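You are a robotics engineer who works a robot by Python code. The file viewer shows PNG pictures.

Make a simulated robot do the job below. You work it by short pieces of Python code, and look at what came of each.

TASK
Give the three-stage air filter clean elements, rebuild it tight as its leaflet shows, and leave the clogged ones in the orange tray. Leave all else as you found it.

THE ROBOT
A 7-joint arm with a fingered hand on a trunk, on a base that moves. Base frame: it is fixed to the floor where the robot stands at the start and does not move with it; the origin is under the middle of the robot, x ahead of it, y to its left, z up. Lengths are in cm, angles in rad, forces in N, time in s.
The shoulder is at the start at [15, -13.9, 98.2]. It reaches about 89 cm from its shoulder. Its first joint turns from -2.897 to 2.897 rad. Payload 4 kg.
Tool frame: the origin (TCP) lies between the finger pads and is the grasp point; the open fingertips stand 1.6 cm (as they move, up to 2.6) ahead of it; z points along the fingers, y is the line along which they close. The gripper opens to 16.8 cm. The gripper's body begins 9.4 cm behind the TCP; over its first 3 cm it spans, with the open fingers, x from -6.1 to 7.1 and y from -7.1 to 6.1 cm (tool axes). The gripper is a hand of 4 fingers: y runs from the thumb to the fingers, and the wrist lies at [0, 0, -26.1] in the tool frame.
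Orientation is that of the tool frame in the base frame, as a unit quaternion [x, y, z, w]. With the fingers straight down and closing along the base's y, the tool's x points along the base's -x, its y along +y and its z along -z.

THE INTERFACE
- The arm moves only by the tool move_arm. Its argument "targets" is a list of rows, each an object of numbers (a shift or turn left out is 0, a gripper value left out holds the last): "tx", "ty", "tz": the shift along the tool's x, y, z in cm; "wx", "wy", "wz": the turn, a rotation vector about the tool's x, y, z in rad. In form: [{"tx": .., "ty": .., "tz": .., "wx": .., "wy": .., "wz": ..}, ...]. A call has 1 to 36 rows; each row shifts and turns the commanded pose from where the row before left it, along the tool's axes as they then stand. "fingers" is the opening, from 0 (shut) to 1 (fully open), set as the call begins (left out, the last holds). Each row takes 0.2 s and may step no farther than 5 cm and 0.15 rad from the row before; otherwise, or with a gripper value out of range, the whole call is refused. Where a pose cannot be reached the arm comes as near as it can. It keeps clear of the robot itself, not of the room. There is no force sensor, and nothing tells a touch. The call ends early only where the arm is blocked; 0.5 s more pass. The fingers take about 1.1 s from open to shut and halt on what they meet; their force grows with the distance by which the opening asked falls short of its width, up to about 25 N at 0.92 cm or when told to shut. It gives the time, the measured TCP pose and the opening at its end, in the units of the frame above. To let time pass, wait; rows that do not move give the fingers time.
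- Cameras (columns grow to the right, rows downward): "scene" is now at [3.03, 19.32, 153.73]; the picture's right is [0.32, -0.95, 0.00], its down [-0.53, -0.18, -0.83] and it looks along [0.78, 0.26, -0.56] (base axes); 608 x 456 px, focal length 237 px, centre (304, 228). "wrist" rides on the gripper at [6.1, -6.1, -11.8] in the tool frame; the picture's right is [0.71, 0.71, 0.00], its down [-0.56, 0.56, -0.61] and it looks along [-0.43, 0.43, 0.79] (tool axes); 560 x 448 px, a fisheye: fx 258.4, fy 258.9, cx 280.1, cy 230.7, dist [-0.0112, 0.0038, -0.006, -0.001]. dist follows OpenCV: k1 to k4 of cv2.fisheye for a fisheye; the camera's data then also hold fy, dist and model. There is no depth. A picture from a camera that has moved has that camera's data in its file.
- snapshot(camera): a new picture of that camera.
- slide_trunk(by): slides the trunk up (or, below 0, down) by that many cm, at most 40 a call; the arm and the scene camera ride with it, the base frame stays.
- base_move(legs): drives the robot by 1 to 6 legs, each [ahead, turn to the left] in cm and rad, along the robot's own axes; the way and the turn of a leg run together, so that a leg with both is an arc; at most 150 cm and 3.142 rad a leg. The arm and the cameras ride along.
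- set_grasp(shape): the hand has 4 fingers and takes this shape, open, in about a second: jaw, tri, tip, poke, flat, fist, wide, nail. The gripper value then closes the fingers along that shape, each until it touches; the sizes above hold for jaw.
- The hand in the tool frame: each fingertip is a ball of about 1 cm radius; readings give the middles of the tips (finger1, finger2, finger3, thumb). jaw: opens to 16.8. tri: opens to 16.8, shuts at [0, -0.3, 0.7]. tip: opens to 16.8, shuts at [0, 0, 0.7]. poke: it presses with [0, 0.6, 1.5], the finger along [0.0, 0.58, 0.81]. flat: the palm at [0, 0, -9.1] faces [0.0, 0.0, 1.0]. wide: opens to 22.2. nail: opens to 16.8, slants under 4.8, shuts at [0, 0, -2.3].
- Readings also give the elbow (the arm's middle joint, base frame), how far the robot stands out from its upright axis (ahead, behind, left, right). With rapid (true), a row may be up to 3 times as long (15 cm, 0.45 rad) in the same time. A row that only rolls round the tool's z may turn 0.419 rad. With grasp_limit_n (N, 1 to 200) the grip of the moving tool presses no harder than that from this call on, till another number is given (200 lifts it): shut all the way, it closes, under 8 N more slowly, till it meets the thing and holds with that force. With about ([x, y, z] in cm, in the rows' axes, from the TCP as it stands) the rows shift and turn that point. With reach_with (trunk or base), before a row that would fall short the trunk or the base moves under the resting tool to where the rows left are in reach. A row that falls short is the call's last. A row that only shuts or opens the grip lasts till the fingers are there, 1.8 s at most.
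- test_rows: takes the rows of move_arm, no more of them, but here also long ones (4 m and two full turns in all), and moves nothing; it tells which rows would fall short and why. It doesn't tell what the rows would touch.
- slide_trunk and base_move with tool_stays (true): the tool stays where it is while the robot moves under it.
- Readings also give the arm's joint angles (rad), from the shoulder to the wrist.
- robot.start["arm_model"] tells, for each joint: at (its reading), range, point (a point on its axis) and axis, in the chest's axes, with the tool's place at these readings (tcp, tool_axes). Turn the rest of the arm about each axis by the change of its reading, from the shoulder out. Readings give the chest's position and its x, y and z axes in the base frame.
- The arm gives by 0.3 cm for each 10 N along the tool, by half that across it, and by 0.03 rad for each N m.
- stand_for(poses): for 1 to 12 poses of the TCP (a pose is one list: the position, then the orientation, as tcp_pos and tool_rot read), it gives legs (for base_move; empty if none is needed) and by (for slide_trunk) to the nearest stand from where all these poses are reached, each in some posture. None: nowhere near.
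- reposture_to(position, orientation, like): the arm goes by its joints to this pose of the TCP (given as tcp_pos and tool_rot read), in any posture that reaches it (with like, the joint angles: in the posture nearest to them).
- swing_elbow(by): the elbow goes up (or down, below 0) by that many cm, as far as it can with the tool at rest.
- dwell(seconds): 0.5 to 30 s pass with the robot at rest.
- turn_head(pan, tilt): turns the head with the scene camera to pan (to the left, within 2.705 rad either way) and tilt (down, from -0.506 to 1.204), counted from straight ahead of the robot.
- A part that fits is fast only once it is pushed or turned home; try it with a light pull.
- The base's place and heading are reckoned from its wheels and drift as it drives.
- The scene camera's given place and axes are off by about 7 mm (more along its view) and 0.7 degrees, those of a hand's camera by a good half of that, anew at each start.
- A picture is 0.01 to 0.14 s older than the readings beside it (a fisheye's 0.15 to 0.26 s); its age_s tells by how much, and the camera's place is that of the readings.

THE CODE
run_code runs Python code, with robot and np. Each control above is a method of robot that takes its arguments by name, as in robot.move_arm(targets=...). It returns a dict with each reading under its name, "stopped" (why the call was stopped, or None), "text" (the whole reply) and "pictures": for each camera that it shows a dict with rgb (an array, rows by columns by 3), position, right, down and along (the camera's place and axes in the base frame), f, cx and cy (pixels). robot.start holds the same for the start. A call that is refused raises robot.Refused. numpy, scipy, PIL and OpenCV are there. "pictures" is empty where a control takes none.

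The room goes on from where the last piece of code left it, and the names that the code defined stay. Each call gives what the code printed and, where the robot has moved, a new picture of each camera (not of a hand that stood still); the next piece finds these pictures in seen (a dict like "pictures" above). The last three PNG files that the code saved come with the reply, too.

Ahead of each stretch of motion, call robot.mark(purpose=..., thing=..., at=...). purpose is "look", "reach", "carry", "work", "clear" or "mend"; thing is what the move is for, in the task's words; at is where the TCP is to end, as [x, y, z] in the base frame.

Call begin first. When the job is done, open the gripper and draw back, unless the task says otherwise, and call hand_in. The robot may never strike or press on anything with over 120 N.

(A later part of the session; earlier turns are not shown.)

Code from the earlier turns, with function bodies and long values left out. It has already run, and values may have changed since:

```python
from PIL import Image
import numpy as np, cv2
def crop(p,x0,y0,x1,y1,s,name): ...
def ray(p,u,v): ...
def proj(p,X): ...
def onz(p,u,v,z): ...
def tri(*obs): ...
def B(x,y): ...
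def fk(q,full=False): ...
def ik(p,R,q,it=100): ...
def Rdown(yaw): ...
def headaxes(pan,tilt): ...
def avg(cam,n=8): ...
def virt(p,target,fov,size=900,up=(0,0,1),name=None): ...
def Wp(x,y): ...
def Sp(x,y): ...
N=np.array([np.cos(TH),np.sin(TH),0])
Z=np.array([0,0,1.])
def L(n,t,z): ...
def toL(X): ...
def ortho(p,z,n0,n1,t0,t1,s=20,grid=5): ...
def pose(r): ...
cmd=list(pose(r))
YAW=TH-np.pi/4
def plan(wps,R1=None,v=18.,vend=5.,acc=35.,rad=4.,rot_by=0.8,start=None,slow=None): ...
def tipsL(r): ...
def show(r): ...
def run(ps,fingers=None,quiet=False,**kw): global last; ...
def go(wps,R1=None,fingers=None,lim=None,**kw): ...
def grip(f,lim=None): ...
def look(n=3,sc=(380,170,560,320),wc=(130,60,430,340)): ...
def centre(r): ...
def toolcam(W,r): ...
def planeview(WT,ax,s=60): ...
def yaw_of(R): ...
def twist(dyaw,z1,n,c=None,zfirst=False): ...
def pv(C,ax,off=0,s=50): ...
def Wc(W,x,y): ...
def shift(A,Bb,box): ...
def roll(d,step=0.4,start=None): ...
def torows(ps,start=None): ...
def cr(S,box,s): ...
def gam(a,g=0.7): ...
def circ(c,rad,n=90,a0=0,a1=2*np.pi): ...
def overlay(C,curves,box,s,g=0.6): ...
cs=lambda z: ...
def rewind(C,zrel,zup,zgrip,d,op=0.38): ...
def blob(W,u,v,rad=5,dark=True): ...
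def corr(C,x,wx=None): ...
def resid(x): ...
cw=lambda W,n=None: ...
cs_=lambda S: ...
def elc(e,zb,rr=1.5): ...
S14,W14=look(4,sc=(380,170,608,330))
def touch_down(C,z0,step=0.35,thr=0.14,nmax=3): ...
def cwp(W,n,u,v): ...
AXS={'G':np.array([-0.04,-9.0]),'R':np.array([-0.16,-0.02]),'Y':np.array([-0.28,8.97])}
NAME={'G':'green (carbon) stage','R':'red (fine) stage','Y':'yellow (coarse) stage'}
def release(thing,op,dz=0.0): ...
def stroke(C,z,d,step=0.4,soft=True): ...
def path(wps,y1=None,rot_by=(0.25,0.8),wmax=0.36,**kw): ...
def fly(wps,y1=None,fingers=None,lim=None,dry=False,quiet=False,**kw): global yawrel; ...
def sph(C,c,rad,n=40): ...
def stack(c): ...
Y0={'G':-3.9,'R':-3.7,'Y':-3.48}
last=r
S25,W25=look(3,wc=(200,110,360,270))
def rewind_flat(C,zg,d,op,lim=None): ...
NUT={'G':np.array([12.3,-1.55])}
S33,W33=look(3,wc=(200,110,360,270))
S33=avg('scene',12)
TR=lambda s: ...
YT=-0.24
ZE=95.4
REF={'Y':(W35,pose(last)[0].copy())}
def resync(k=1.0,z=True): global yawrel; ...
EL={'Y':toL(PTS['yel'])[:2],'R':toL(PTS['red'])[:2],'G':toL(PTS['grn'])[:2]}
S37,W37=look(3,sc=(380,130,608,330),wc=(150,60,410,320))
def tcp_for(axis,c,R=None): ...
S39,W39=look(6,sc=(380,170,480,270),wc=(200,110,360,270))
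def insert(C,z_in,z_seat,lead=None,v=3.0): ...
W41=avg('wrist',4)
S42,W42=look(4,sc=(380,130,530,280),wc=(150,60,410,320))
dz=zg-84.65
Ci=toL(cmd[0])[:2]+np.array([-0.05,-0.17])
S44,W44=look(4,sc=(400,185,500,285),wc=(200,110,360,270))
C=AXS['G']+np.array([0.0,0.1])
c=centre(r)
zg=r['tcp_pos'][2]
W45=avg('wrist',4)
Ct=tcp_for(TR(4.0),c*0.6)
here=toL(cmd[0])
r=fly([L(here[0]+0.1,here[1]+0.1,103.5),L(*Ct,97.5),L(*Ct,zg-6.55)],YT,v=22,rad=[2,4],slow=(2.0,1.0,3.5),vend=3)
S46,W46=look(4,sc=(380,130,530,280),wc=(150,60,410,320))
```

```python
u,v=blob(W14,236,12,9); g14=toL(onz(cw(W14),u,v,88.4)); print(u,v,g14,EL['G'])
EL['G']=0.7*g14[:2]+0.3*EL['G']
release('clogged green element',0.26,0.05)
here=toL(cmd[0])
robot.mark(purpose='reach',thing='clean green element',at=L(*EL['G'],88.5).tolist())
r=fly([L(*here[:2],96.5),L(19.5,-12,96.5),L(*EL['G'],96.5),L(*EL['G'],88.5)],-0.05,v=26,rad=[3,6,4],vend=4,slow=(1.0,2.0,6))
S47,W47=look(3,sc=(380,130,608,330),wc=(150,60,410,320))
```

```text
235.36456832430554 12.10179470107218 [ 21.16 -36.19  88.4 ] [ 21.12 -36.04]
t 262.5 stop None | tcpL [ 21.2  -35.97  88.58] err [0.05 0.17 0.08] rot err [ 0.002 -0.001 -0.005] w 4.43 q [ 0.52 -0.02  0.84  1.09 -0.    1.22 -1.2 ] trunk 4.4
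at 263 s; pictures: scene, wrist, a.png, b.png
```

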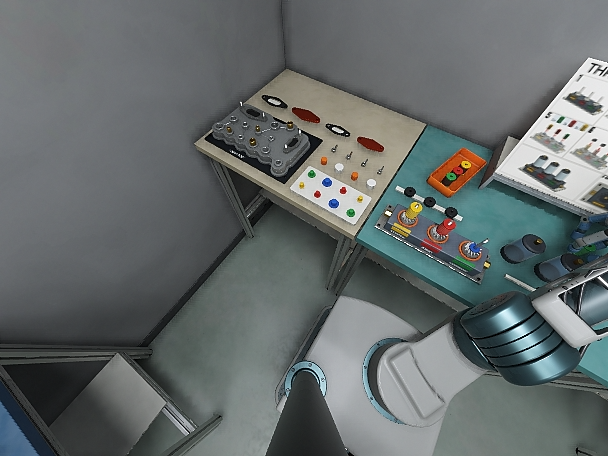

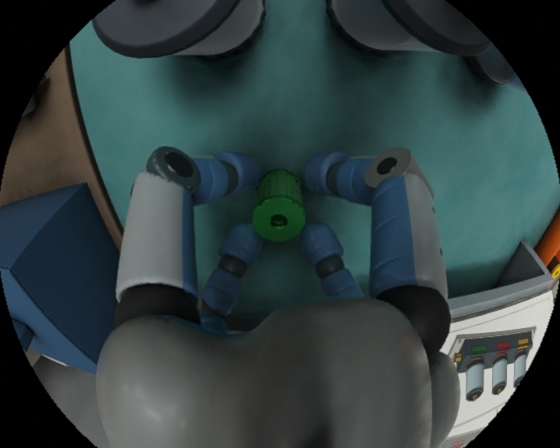

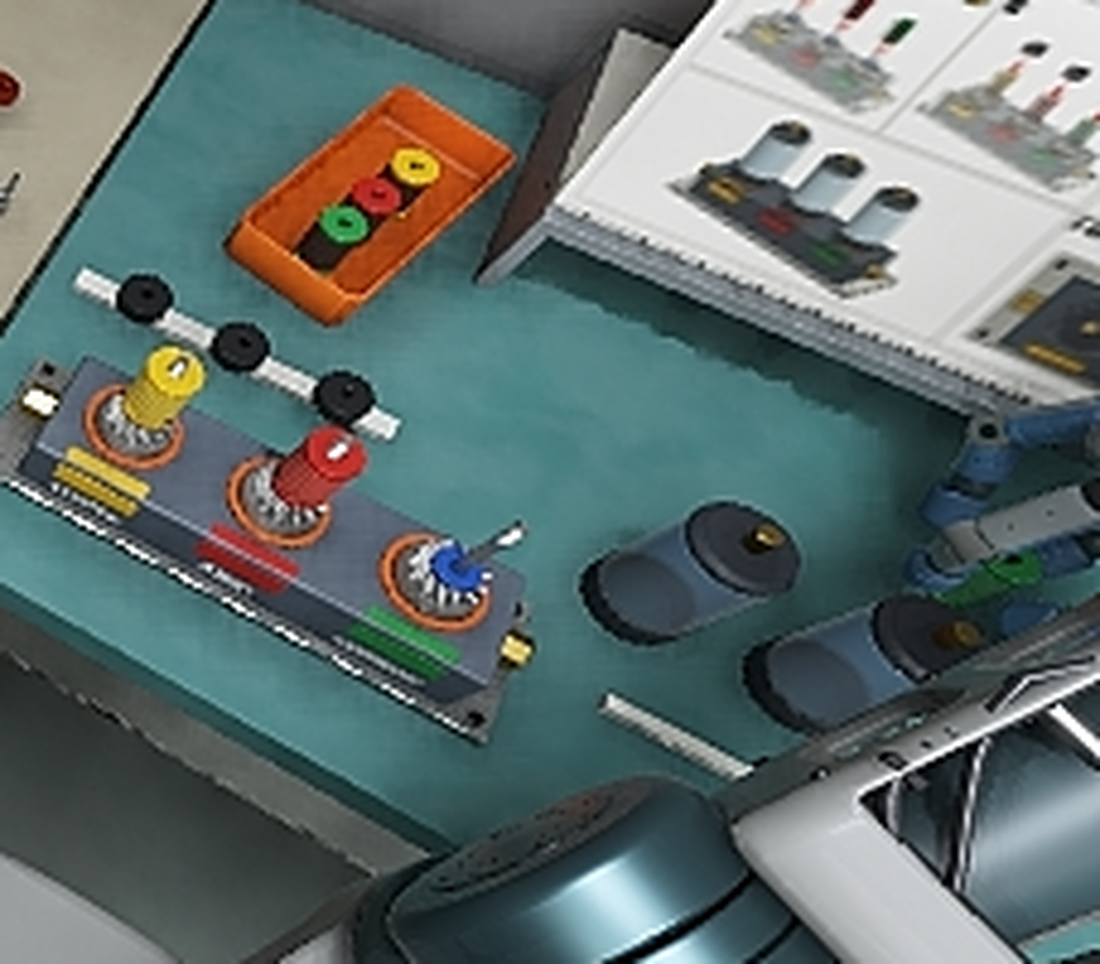

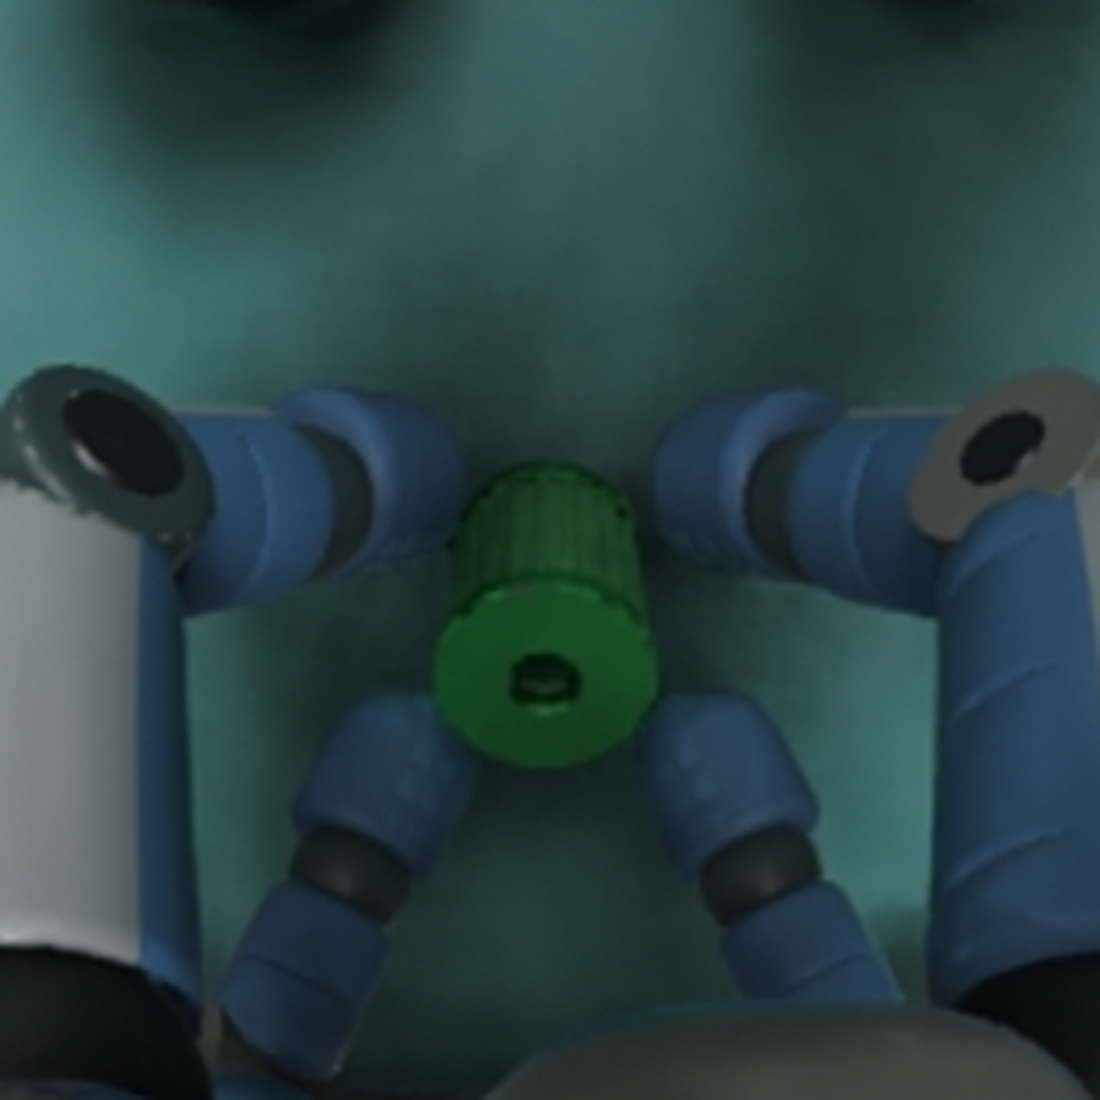

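```python
r=grip(0.0,9); c=centre(r); zg=r['tcp_pos'][2]; dz=zg-84.65
print(toL(pose(r)[0])-toL(cmd[0]))
resync(0.5,z=False)
AXS['G']=np.array([-0.02,-8.98])
Ci=tcp_for(AXS['G'],c,Rdown(YAW+YT)); here=toL(cmd[0])
robot.mark(purpose='carry',thing='clean green element',at=L(*Ci,91.5+dz).tolist())
r=fly([L(*here[:2],94),L(17,-25,103.3),L(*Ci,103.3),L(*Ci,96.95+dz)],YT,v=24,rad=[3,5,2],vend=2,slow=(1.0,1.2,3))
c=centre(r)
S48,W48=look(5,sc=(430,200,530,300),wc=(200,110,360,270))
Image.fromarray(np.hstack([gam(cr(W,(240,130,325,255),8),0.6) for W in (W39,W48)])).save('b.png')
```

```text
t 264.0 stop None | tcpL [ 21.21 -35.97  88.58] err [0.06 0.17 0.08] rot err [ 0.002 -0.001 -0.005] w 2.52 q [ 0.52 -0.02  0.84  1.09 -0.    1.22 -1.2 ] trunk 4.4
tips [[2.31, -0.01, 0.71], [0.0, 2.09, 0.59], [-2.09, -0.01, 0.66], [-0.02, -2.24, 0.71]] centre tool [ 0.11 -0.08  0.67] L [ 21.08 -35.94  87.91] r 1.18
[0.06 0.17 0.08]
t 267.6 stop None | tcpL [  0.29  -8.99 100.93] err [0.19 0.05 0.05] rot err [ 0.    -0.003 -0.   ] w 2.56 q [ 0.21 -0.16 -0.38  2.25 -0.    1.27 -0.56] trunk 4.4
tips [[2.31, -0.01, 0.71], [0.04, 2.21, 0.6], [-2.09, -0.01, 0.66], [-0.02, -2.23, 0.56]] centre tool [ 0.11 -0.01  0.63] L [  0.22  -8.9  100.3 ] r 1.21
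at 268 s; pictures: scene, wrist, a.png, b.png
```

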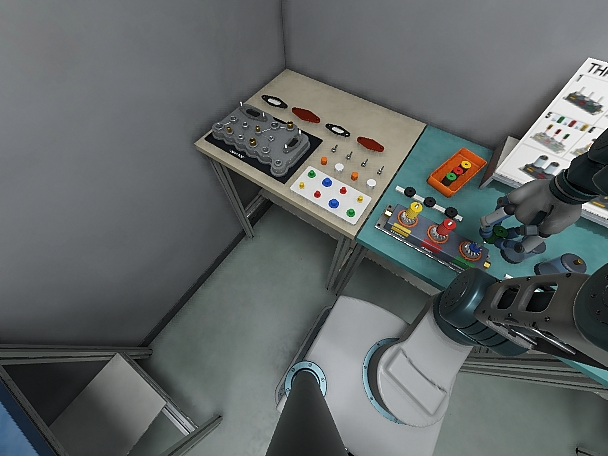

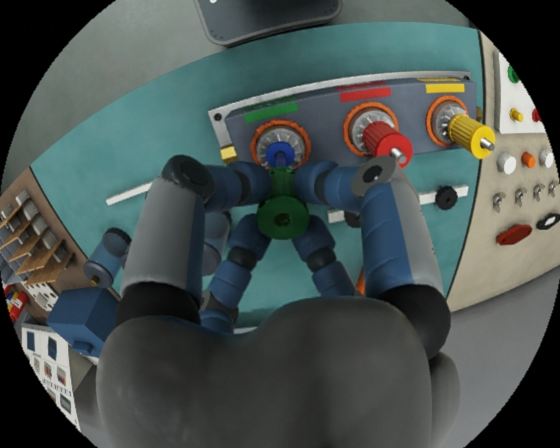

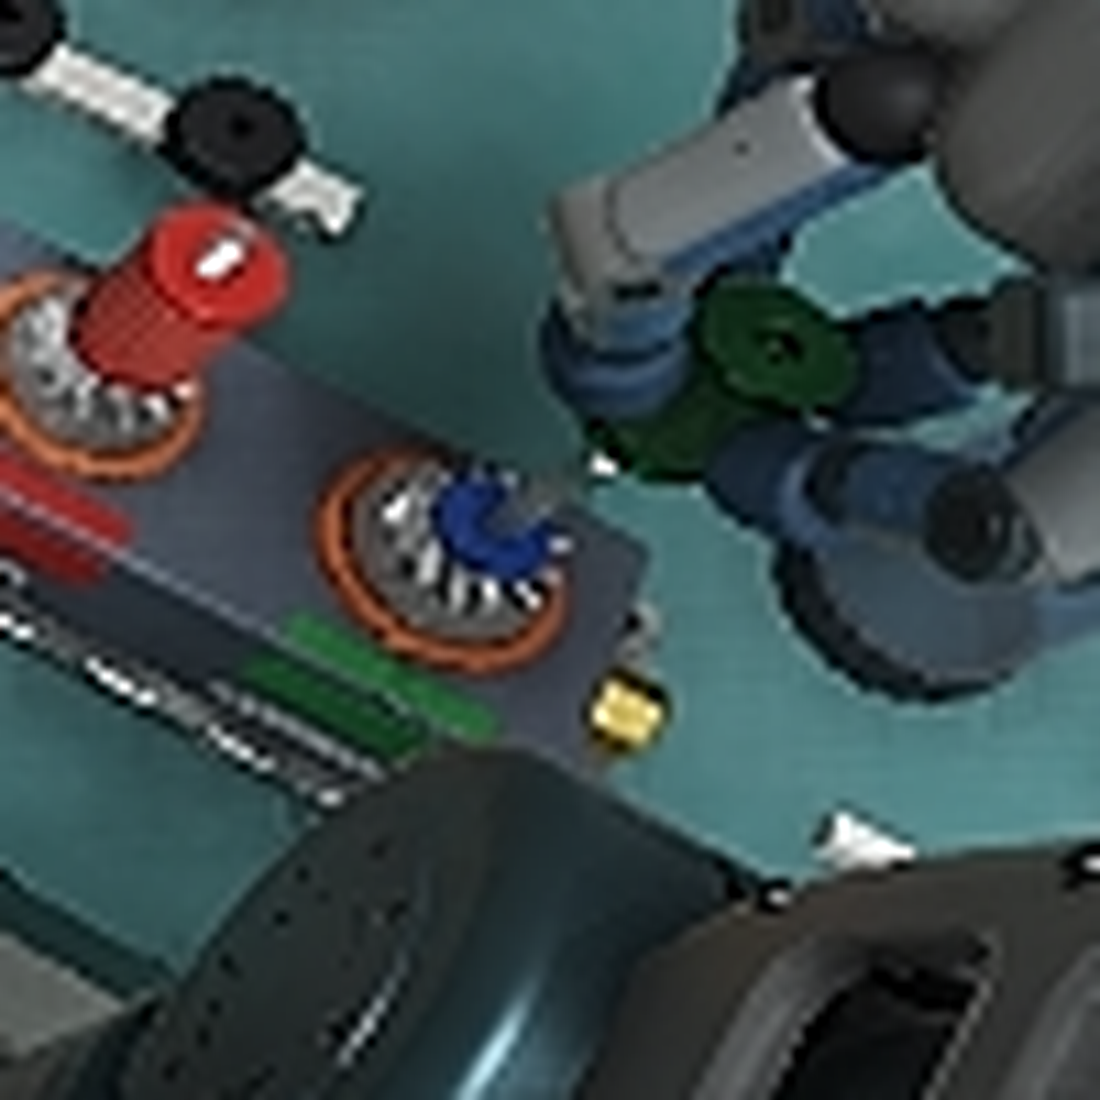

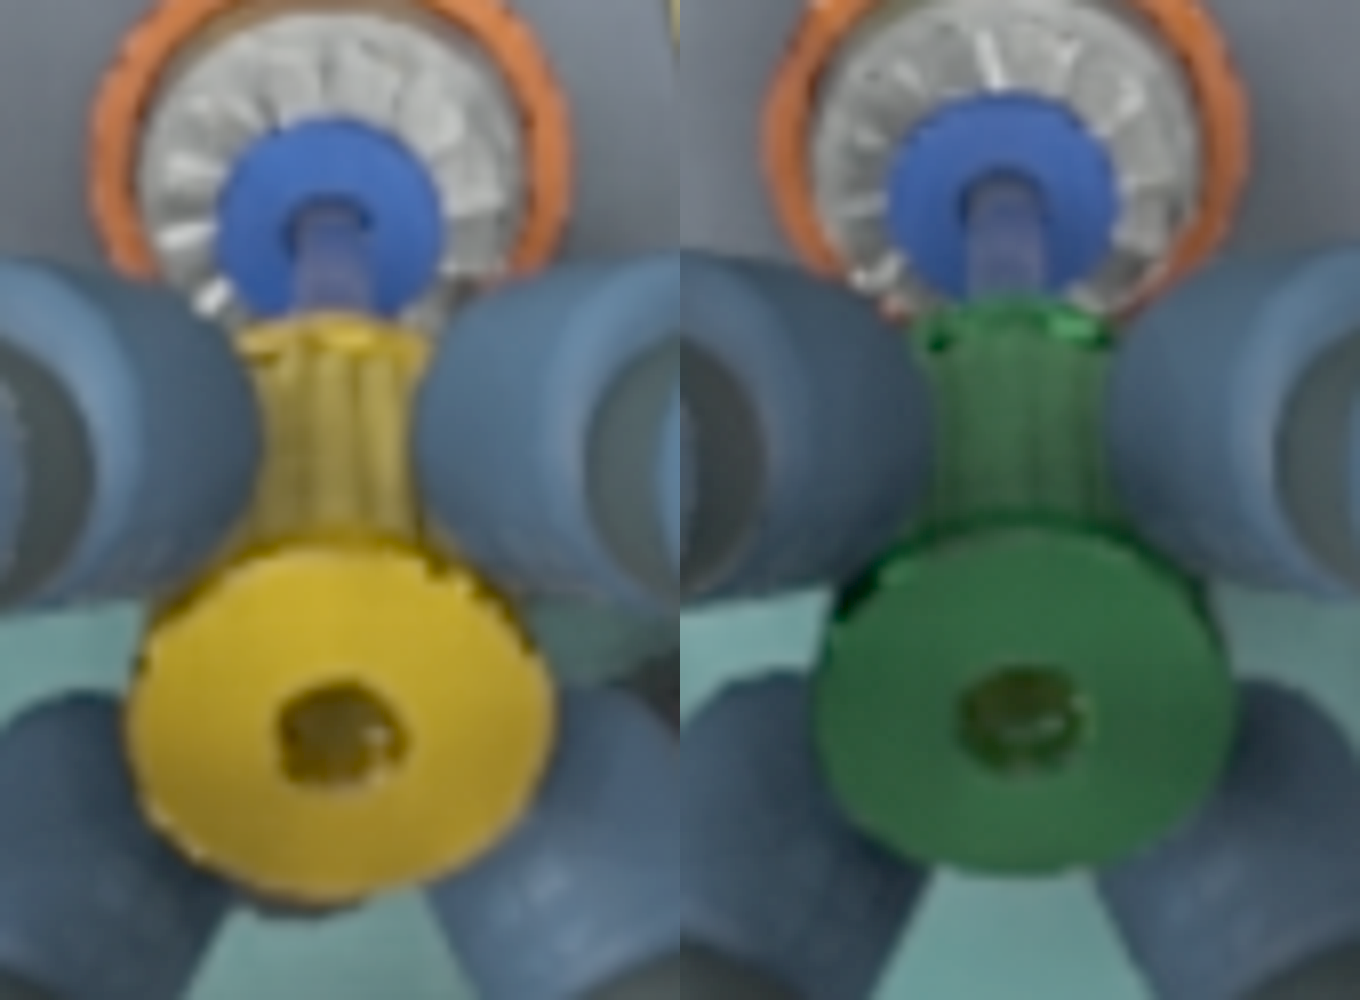

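```python
cmd[0]=cmd[0]+0.1*N
Ci=toL(cmd[0])[:2]+np.array([-0.16,-0.03])
r,ok=insert(Ci,95.75+dz,91.5+dz-0.1); centre(r)
S49,W49=look(4,sc=(430,200,530,300),wc=(200,110,360,270))
Image.fromarray(np.hstack([gam(cr(W,(240,150,325,255),8),0.6) for W in (W45,W49)])).save('b.png')
for k in 'GRY':
    ims=[]
    for W in (W46,W33,W44,W49,W37,W42):
        u,v=proj(cw(W),L(*NUT[k],86.3))
        if 15<u<545 and 5<v<290: ims.append(overlay(cw(W),[circ(L(*NUT[k],86.3),1.75,40),circ(L(*NUT[k],86.3),0.42,14)],(int(u)-40,int(v)-40,int(u)+40,int(v)+40),3,0.55))
    globals()['row'+k]=np.hstack(ims+[np.zeros((240,240,3),np.uint8)]*(6-len(ims)))
Image.fromarray(np.vstack([rowG,rowR,rowY])).save('c.png'); print(NUT)
```

```text
t 268.6 stop None | tcpL [-0.   -9.11 99.73] err [-0.04 -0.04  0.05] rot err [ 0.    -0.003 -0.   ] w 2.57 q [ 0.22 -0.16 -0.38  2.29 -0.    1.23 -0.56] trunk 4.4
t 269.8 stop None | tcpL [ 0.13 -9.14 95.64] err [ 0.09 -0.07  0.31] rot err [ 0.    -0.006  0.002] w 2.61 q [ 0.22 -0.16 -0.33  2.4  -0.    1.07 -0.57] trunk 4.4
tips [[2.23, 0.01, 0.59], [-0.07, 2.05, 0.62], [-2.09, -0.01, 0.66], [-0.02, -2.23, 0.56]] centre tool [ 0.07 -0.09  0.61] L [ 0.02 -9.12 95.03] r 1.15
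{'G': array([12.3 , -1.55]), 'R': array([12.18,  5.43]), 'Y': array([12.31, 12.25])}
at 270 s; pictures: scene, wrist, a.png, b.png, c.png
```

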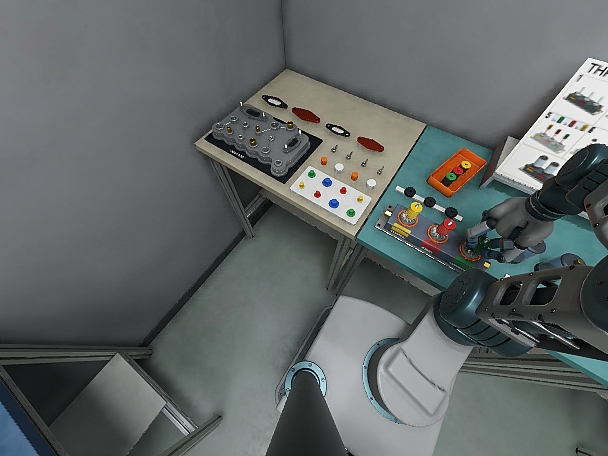

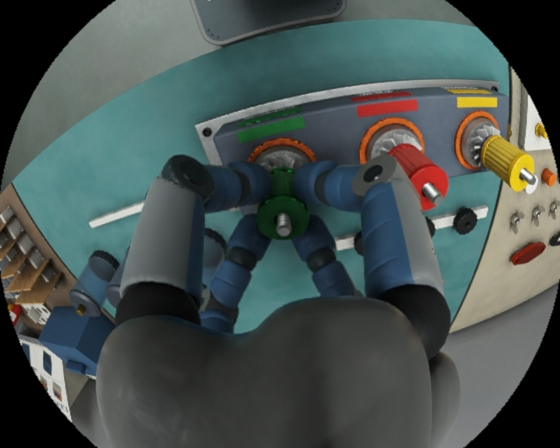

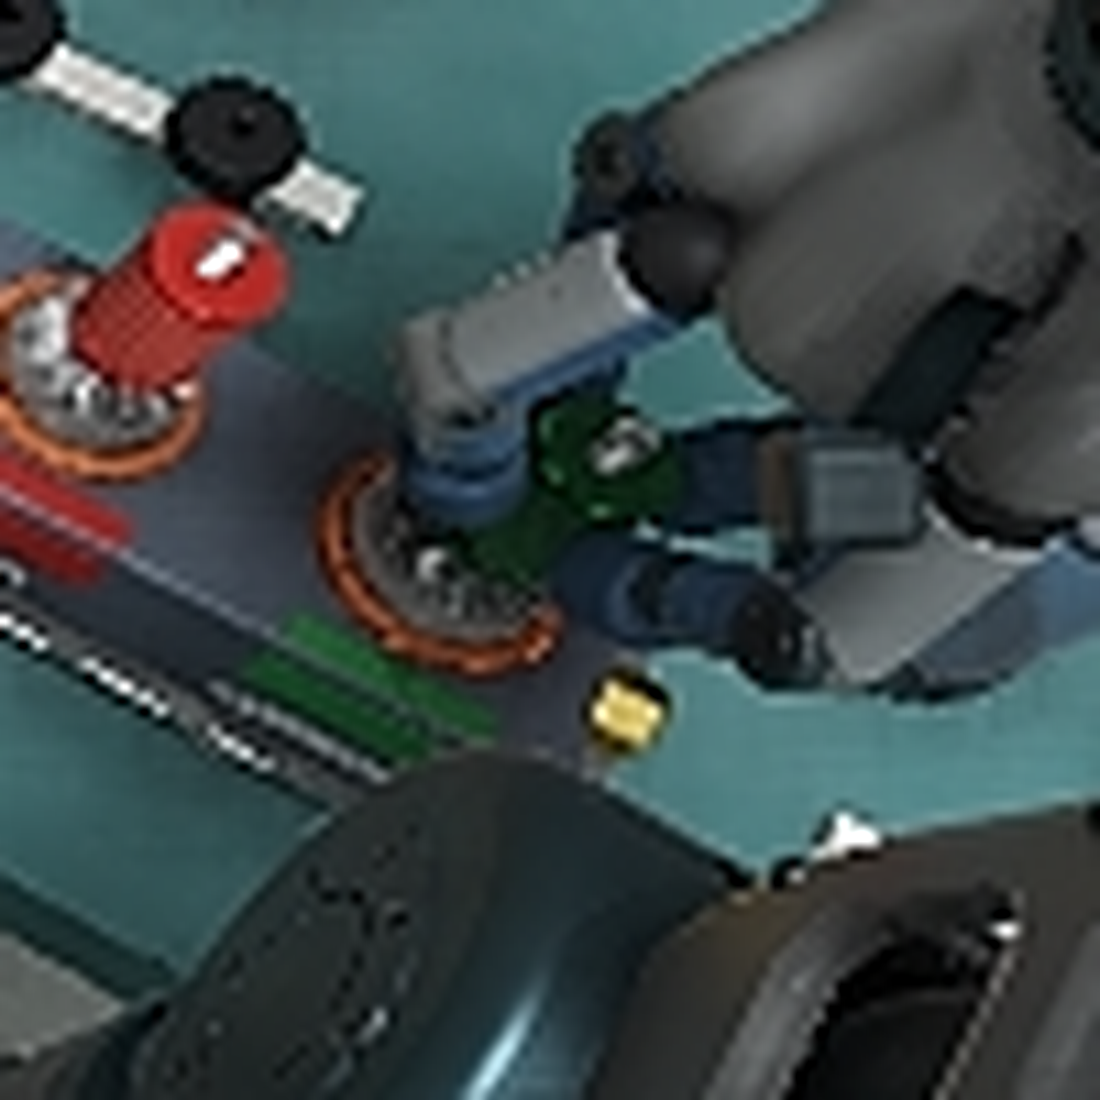

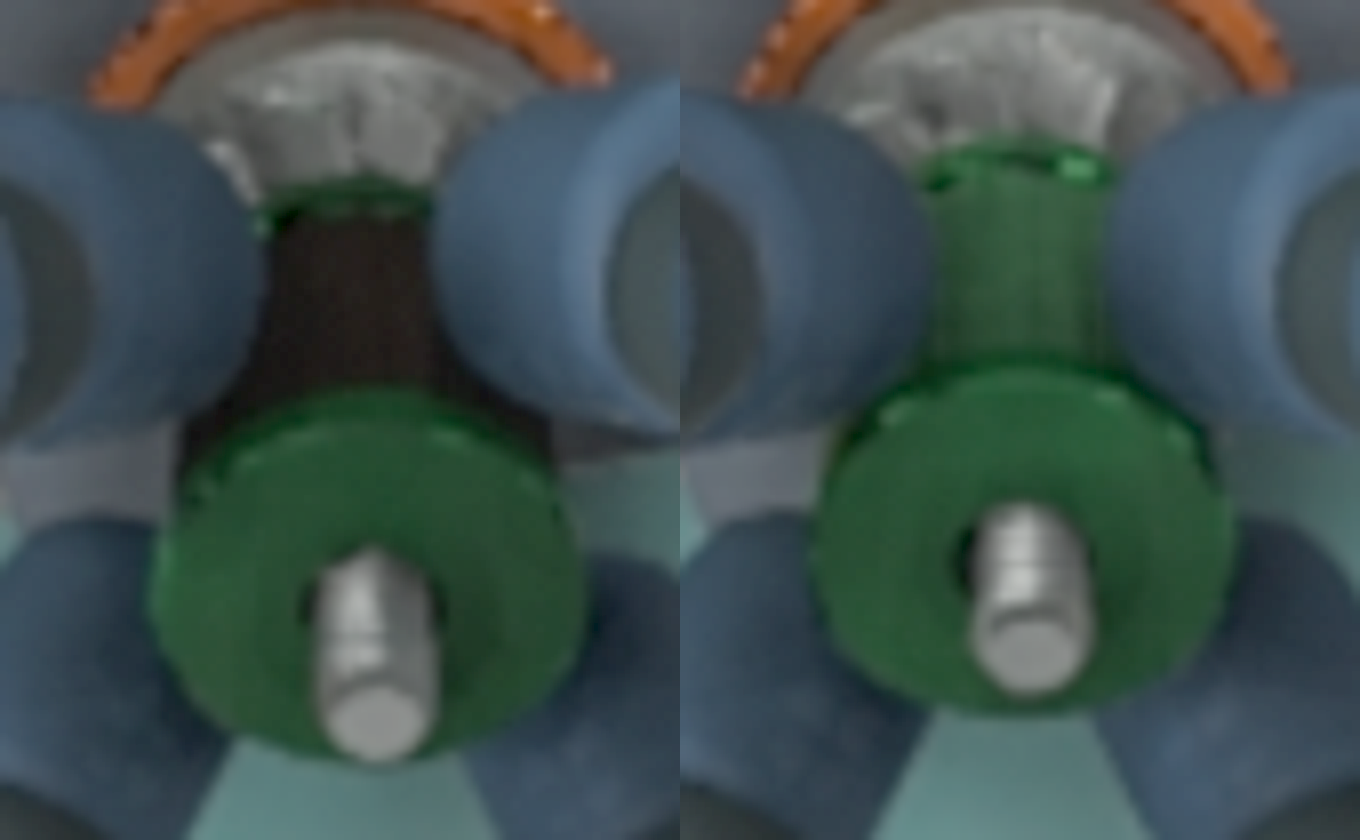

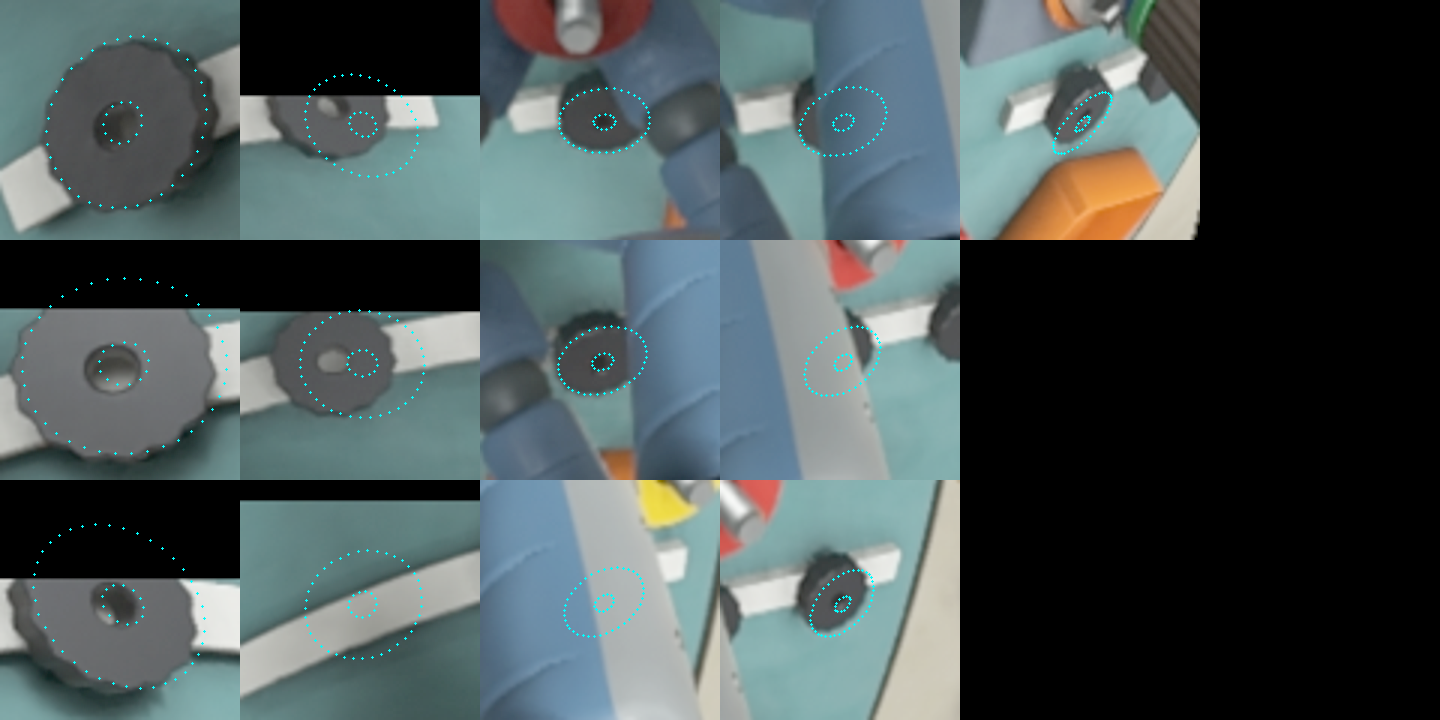

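```python
NUT={'G':np.array([12.33,-1.6]),'R':np.array([12.25,5.37]),'Y':np.array([12.33,12.22])}
release('clean green element',0.28,0.25)
here=toL(cmd[0])
robot.mark(purpose='reach',thing='black nut of the '+NAME['G'],at=L(*NUT['G'],87.05).tolist())
r=fly([L(*here[:2],101),L(*NUT['G'],99.5),L(*NUT['G'],87.05)],np.pi/2,v=20,rad=[2.5,5],rot_by=(0.2,0.7),vend=3,slow=(0.8,1.5,4))
S50,W50=look(8,sc=(430,200,530,300),wc=(200,110,360,270))
Image.fromarray(np.vstack([gam(cr(S,(390,195,505,265),10),0.6) for S in (S33,S50)])).save('a.png')
```

```text
t 273.6 stop None | tcpL [12.31 -1.6  87.15] err [-0.02  0.    0.1 ] rot err [ 0.004  0.001 -0.004] w 4.7 q [ 0.32 -0.53  0.33  1.98 -0.    0.83 -2.11] trunk 4.4
at 274 s; pictures: scene, wrist, b.png, a.png
```

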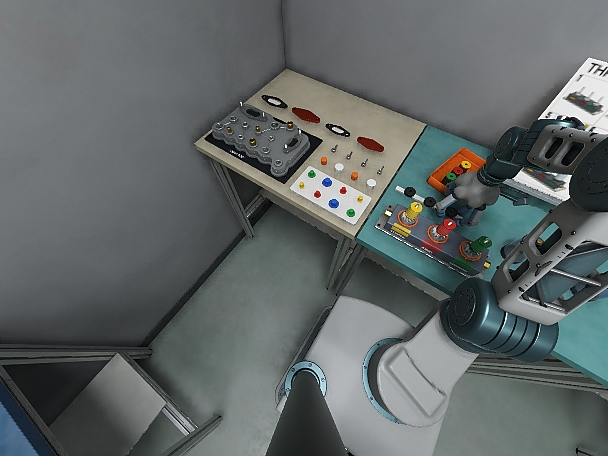

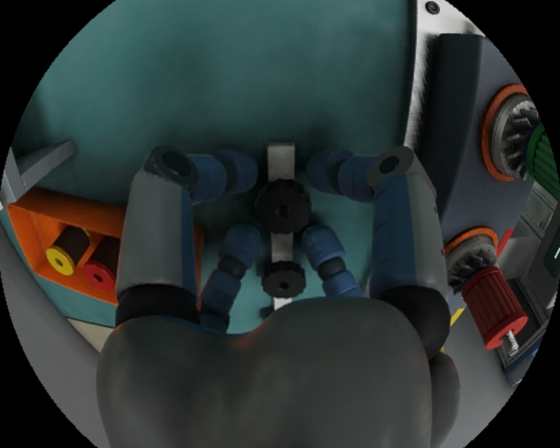

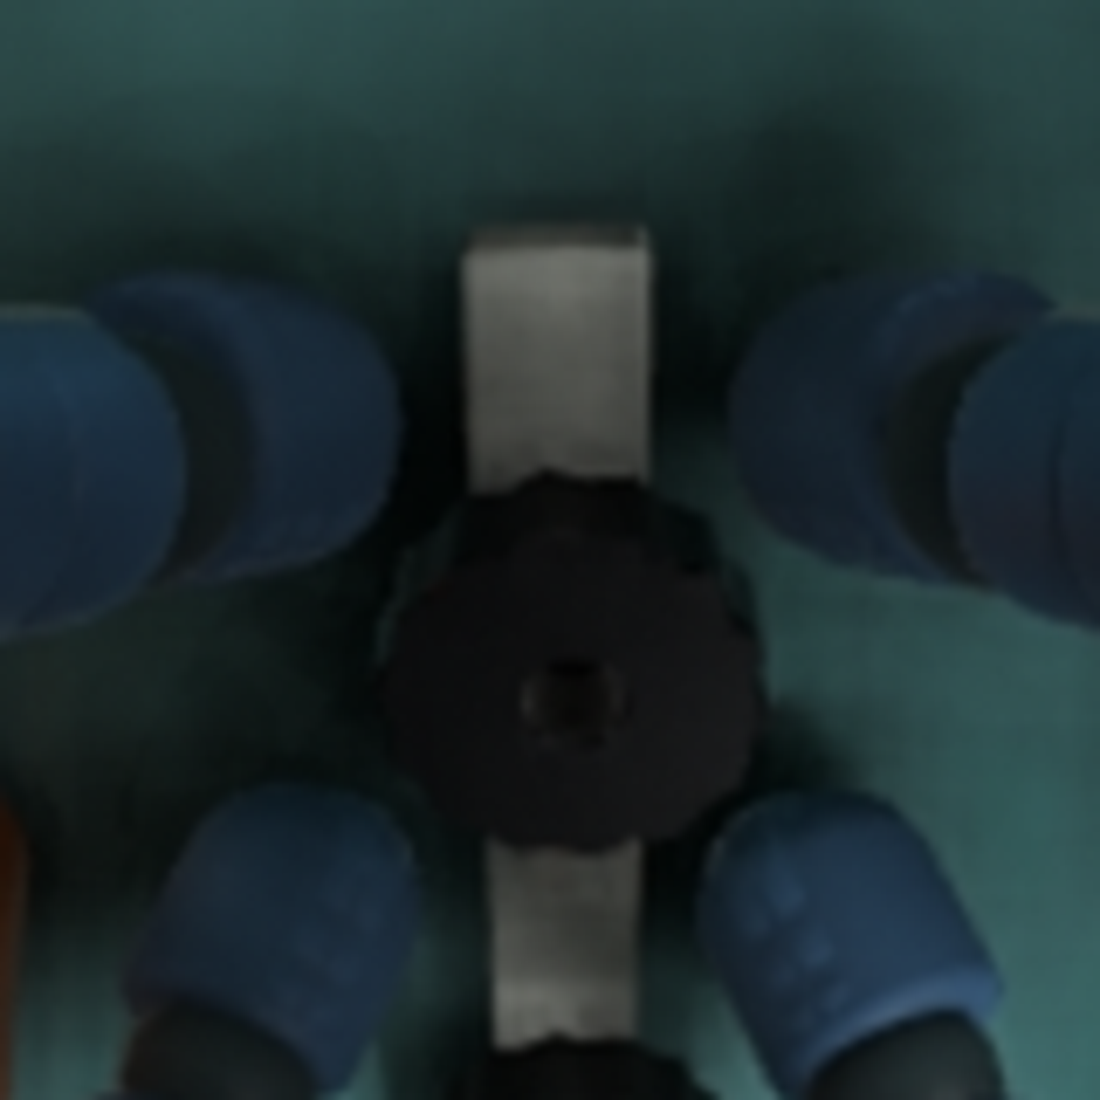

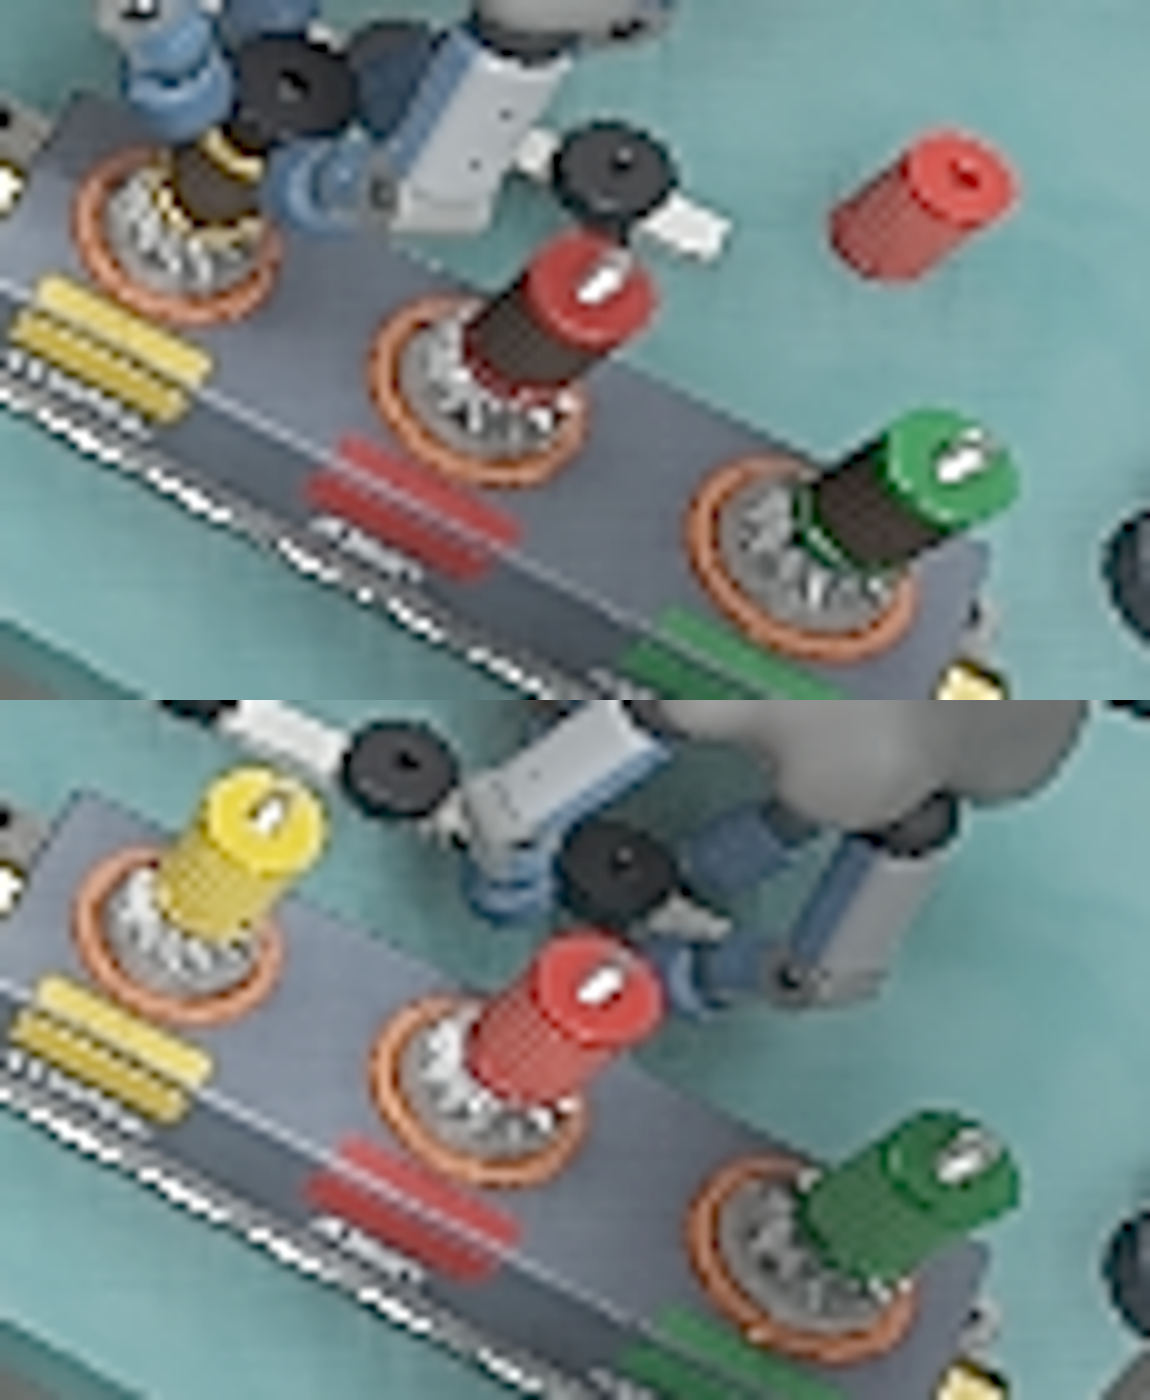

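```python
p=cmd[0]-0.12*Z
r=run([(p,cmd[1])],0.0,grasp_limit_n=9); r=grip(0.0)
c=centre(r); zg=r['tcp_pos'][2]
W51=avg('wrist',3)
Y1={k:v+6.42 for k,v in Y0.items()}; Y1['G']=2.48
assert 2.8<r['grip_width']<3.6
resync(0.5,z=False)
AXS['G']=np.array([-0.03,-9.0])
Ci=tcp_for(AXS['G'],c,Rdown(YAW+Y1['G'])); here=toL(cmd[0])
zs=zg+10.42   # TCP height with the nut fully home
robot.mark(purpose='carry',thing='black nut of the '+NAME['G'],at=L(*Ci,zs+0.3).tolist())
r=fly([L(*here[:2],101.5),L(*Ci,101.5),L(*Ci,zs+1.6)],Y1['G'],v=20,rad=[6,1.8],rot_by=(0.3,0.8),vend=2,slow=(1.0,1.2,3))
c=centre(r)
S52,W52=look(5,sc=(430,200,530,300),wc=(200,110,360,270))
Image.fromarray(np.hstack([gam(cr(W,(240,130,325,255),8),0.5) for W in (W25,W52)])).save('b.png')
```

```text
t 274.2 stop None | tcpL [12.32 -1.61 87.02] err [-0.01 -0.01  0.09] rot err [ 0.004 -0.001 -0.004] w 3.29 q [ 0.32 -0.53  0.34  1.98 -0.    0.83 -2.1 ] trunk 4.4
t 274.8 stop None | tcpL [12.32 -1.61 87.02] err [-0.01 -0.01  0.09] rot err [ 0.004 -0.001 -0.004] w 3.03 q [ 0.32 -0.53  0.34  1.98 -0.    0.83 -2.1 ] trunk 4.4
tips [[2.44, 0.04, 0.71], [0.04, 2.49, 0.61], [-2.34, 0.01, 0.68], [-0.01, -2.35, 0.62]] centre tool [0.05 0.07 0.66] L [12.23 -1.59 86.36] r 1.41
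t 277.8 stop None | tcpL [ 0.09 -8.92 98.98] err [ 0.06  0.02 -0.06] rot err [0.002 0.001 0.002] w 3.04 q [ 0.67 -0.9  -0.22  2.18 -0.01  1.18 -3.  ] trunk 4.4
tips [[2.44, 0.04, 0.71], [0.04, 2.49, 0.61], [-2.34, 0.01, 0.68], [-0.01, -2.35, 0.62]] centre tool [0.05 0.07 0.66] L [ 0.02 -8.97 98.32] r 1.41
at 278 s; pictures: scene, wrist, a.png, b.png
```

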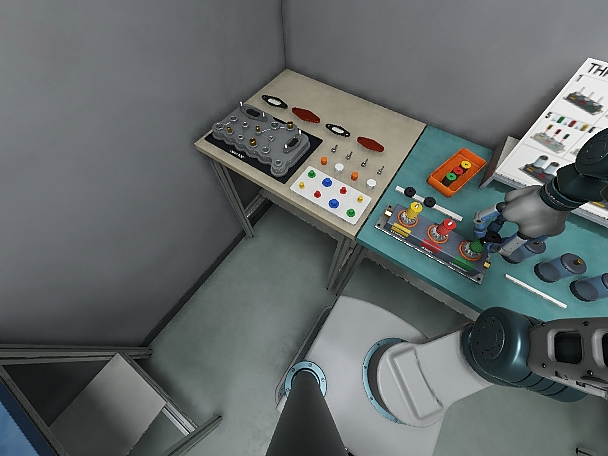

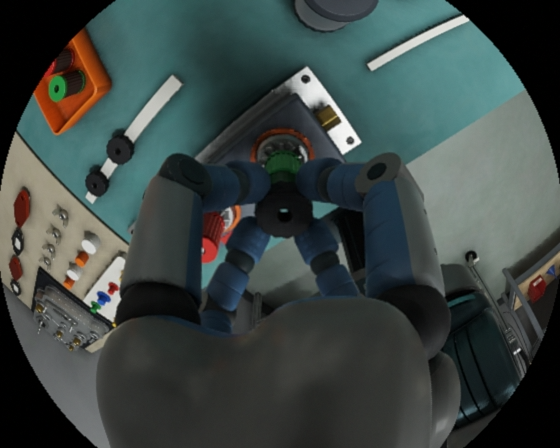

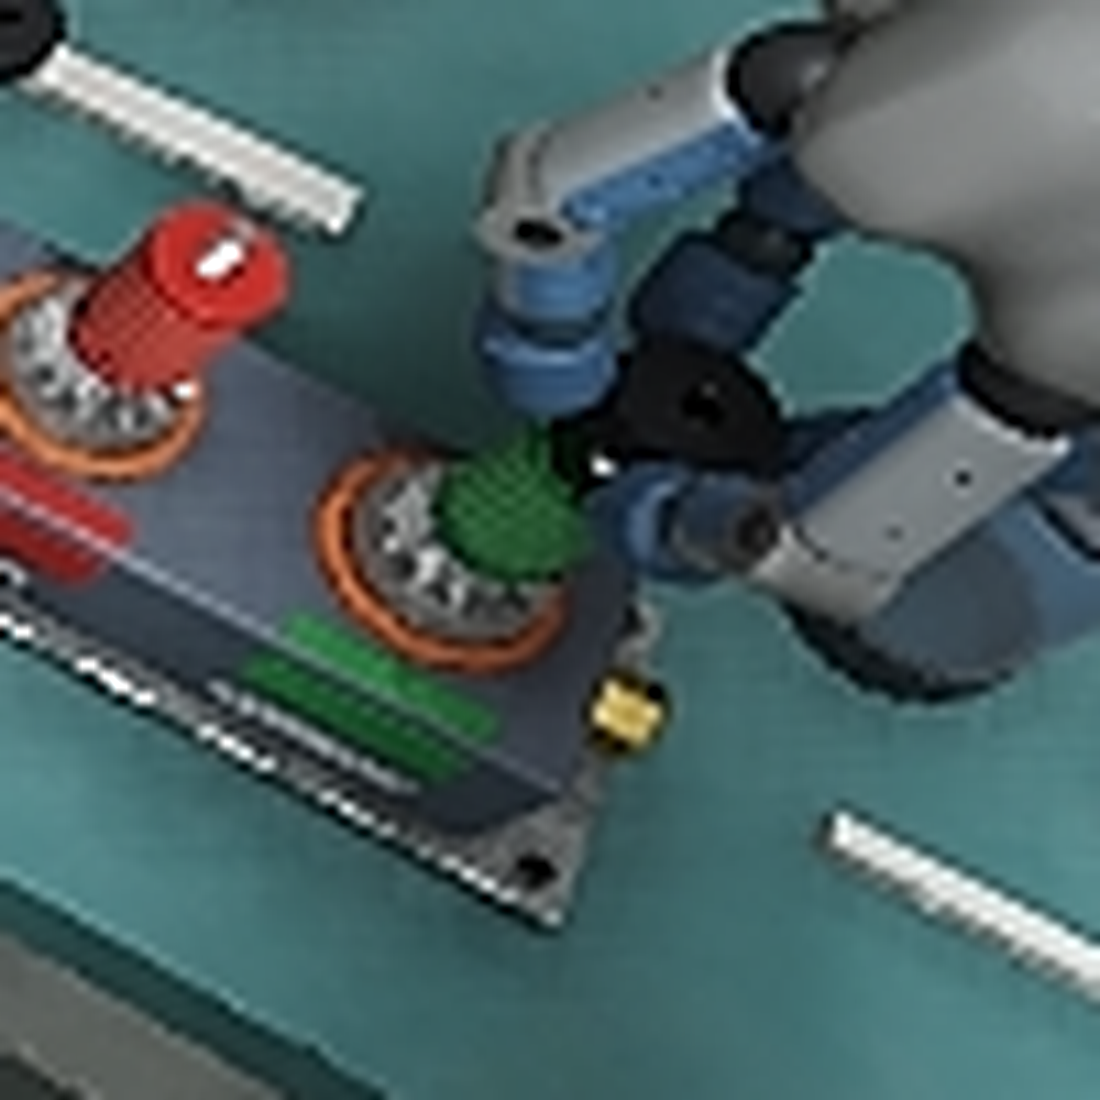

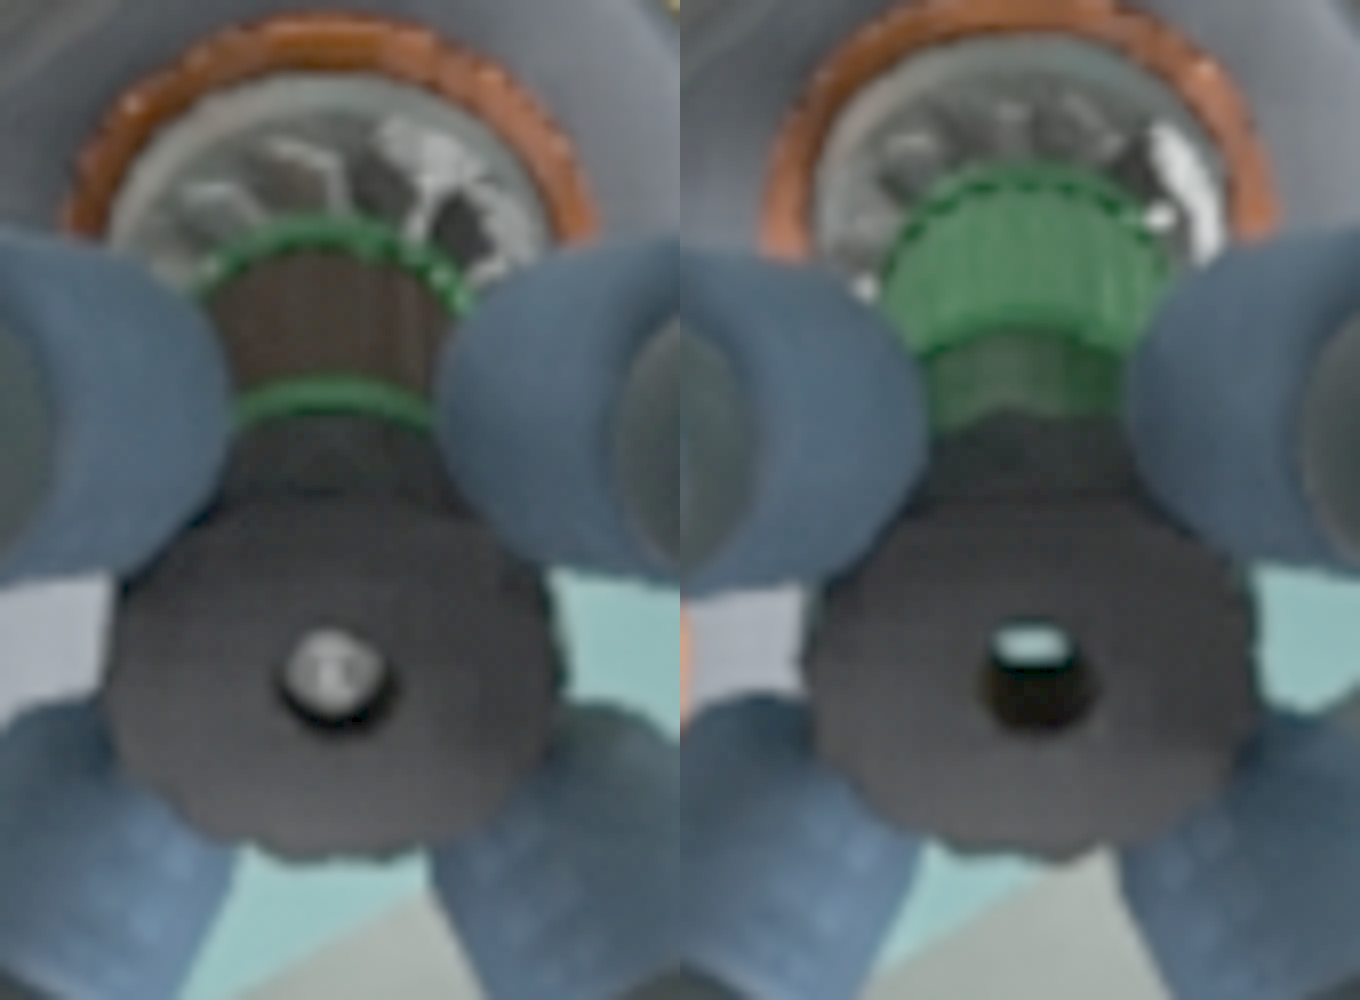

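```python
Ci=toL(cmd[0])[:2]+np.array([-0.04,-0.03])
r=fly([L(*Ci,cmd[0][2]-0.25),L(*Ci,97.42)],v=2.5,vend=2.5,rad=0.1); c=centre(r)
S53,W53=look(3,sc=(430,200,530,300),wc=(200,110,360,270))
Image.fromarray(np.hstack([gam(cr(W,(240,150,325,255),8),0.5) for W in (W25,W53)])).save('b.png')
```

```text
t 279.0 stop None | tcpL [-0.02 -8.98 98.49] err [-0.01 -0.01  1.07] rot err [ 0.005 -0.006 -0.003] w 3.16 q [ 0.68 -0.9  -0.21  2.2  -0.01  1.15 -3.  ] trunk 4.4
tips [[2.42, 0.02, 0.62], [0.04, 2.49, 0.61], [-2.26, -0.07, 0.63], [-0.01, -2.29, 0.63]] centre tool [0.08 0.1  0.62] L [-0.11 -9.06 97.87] r 1.37
at 279 s; pictures: scene, wrist, a.png, b.png
```

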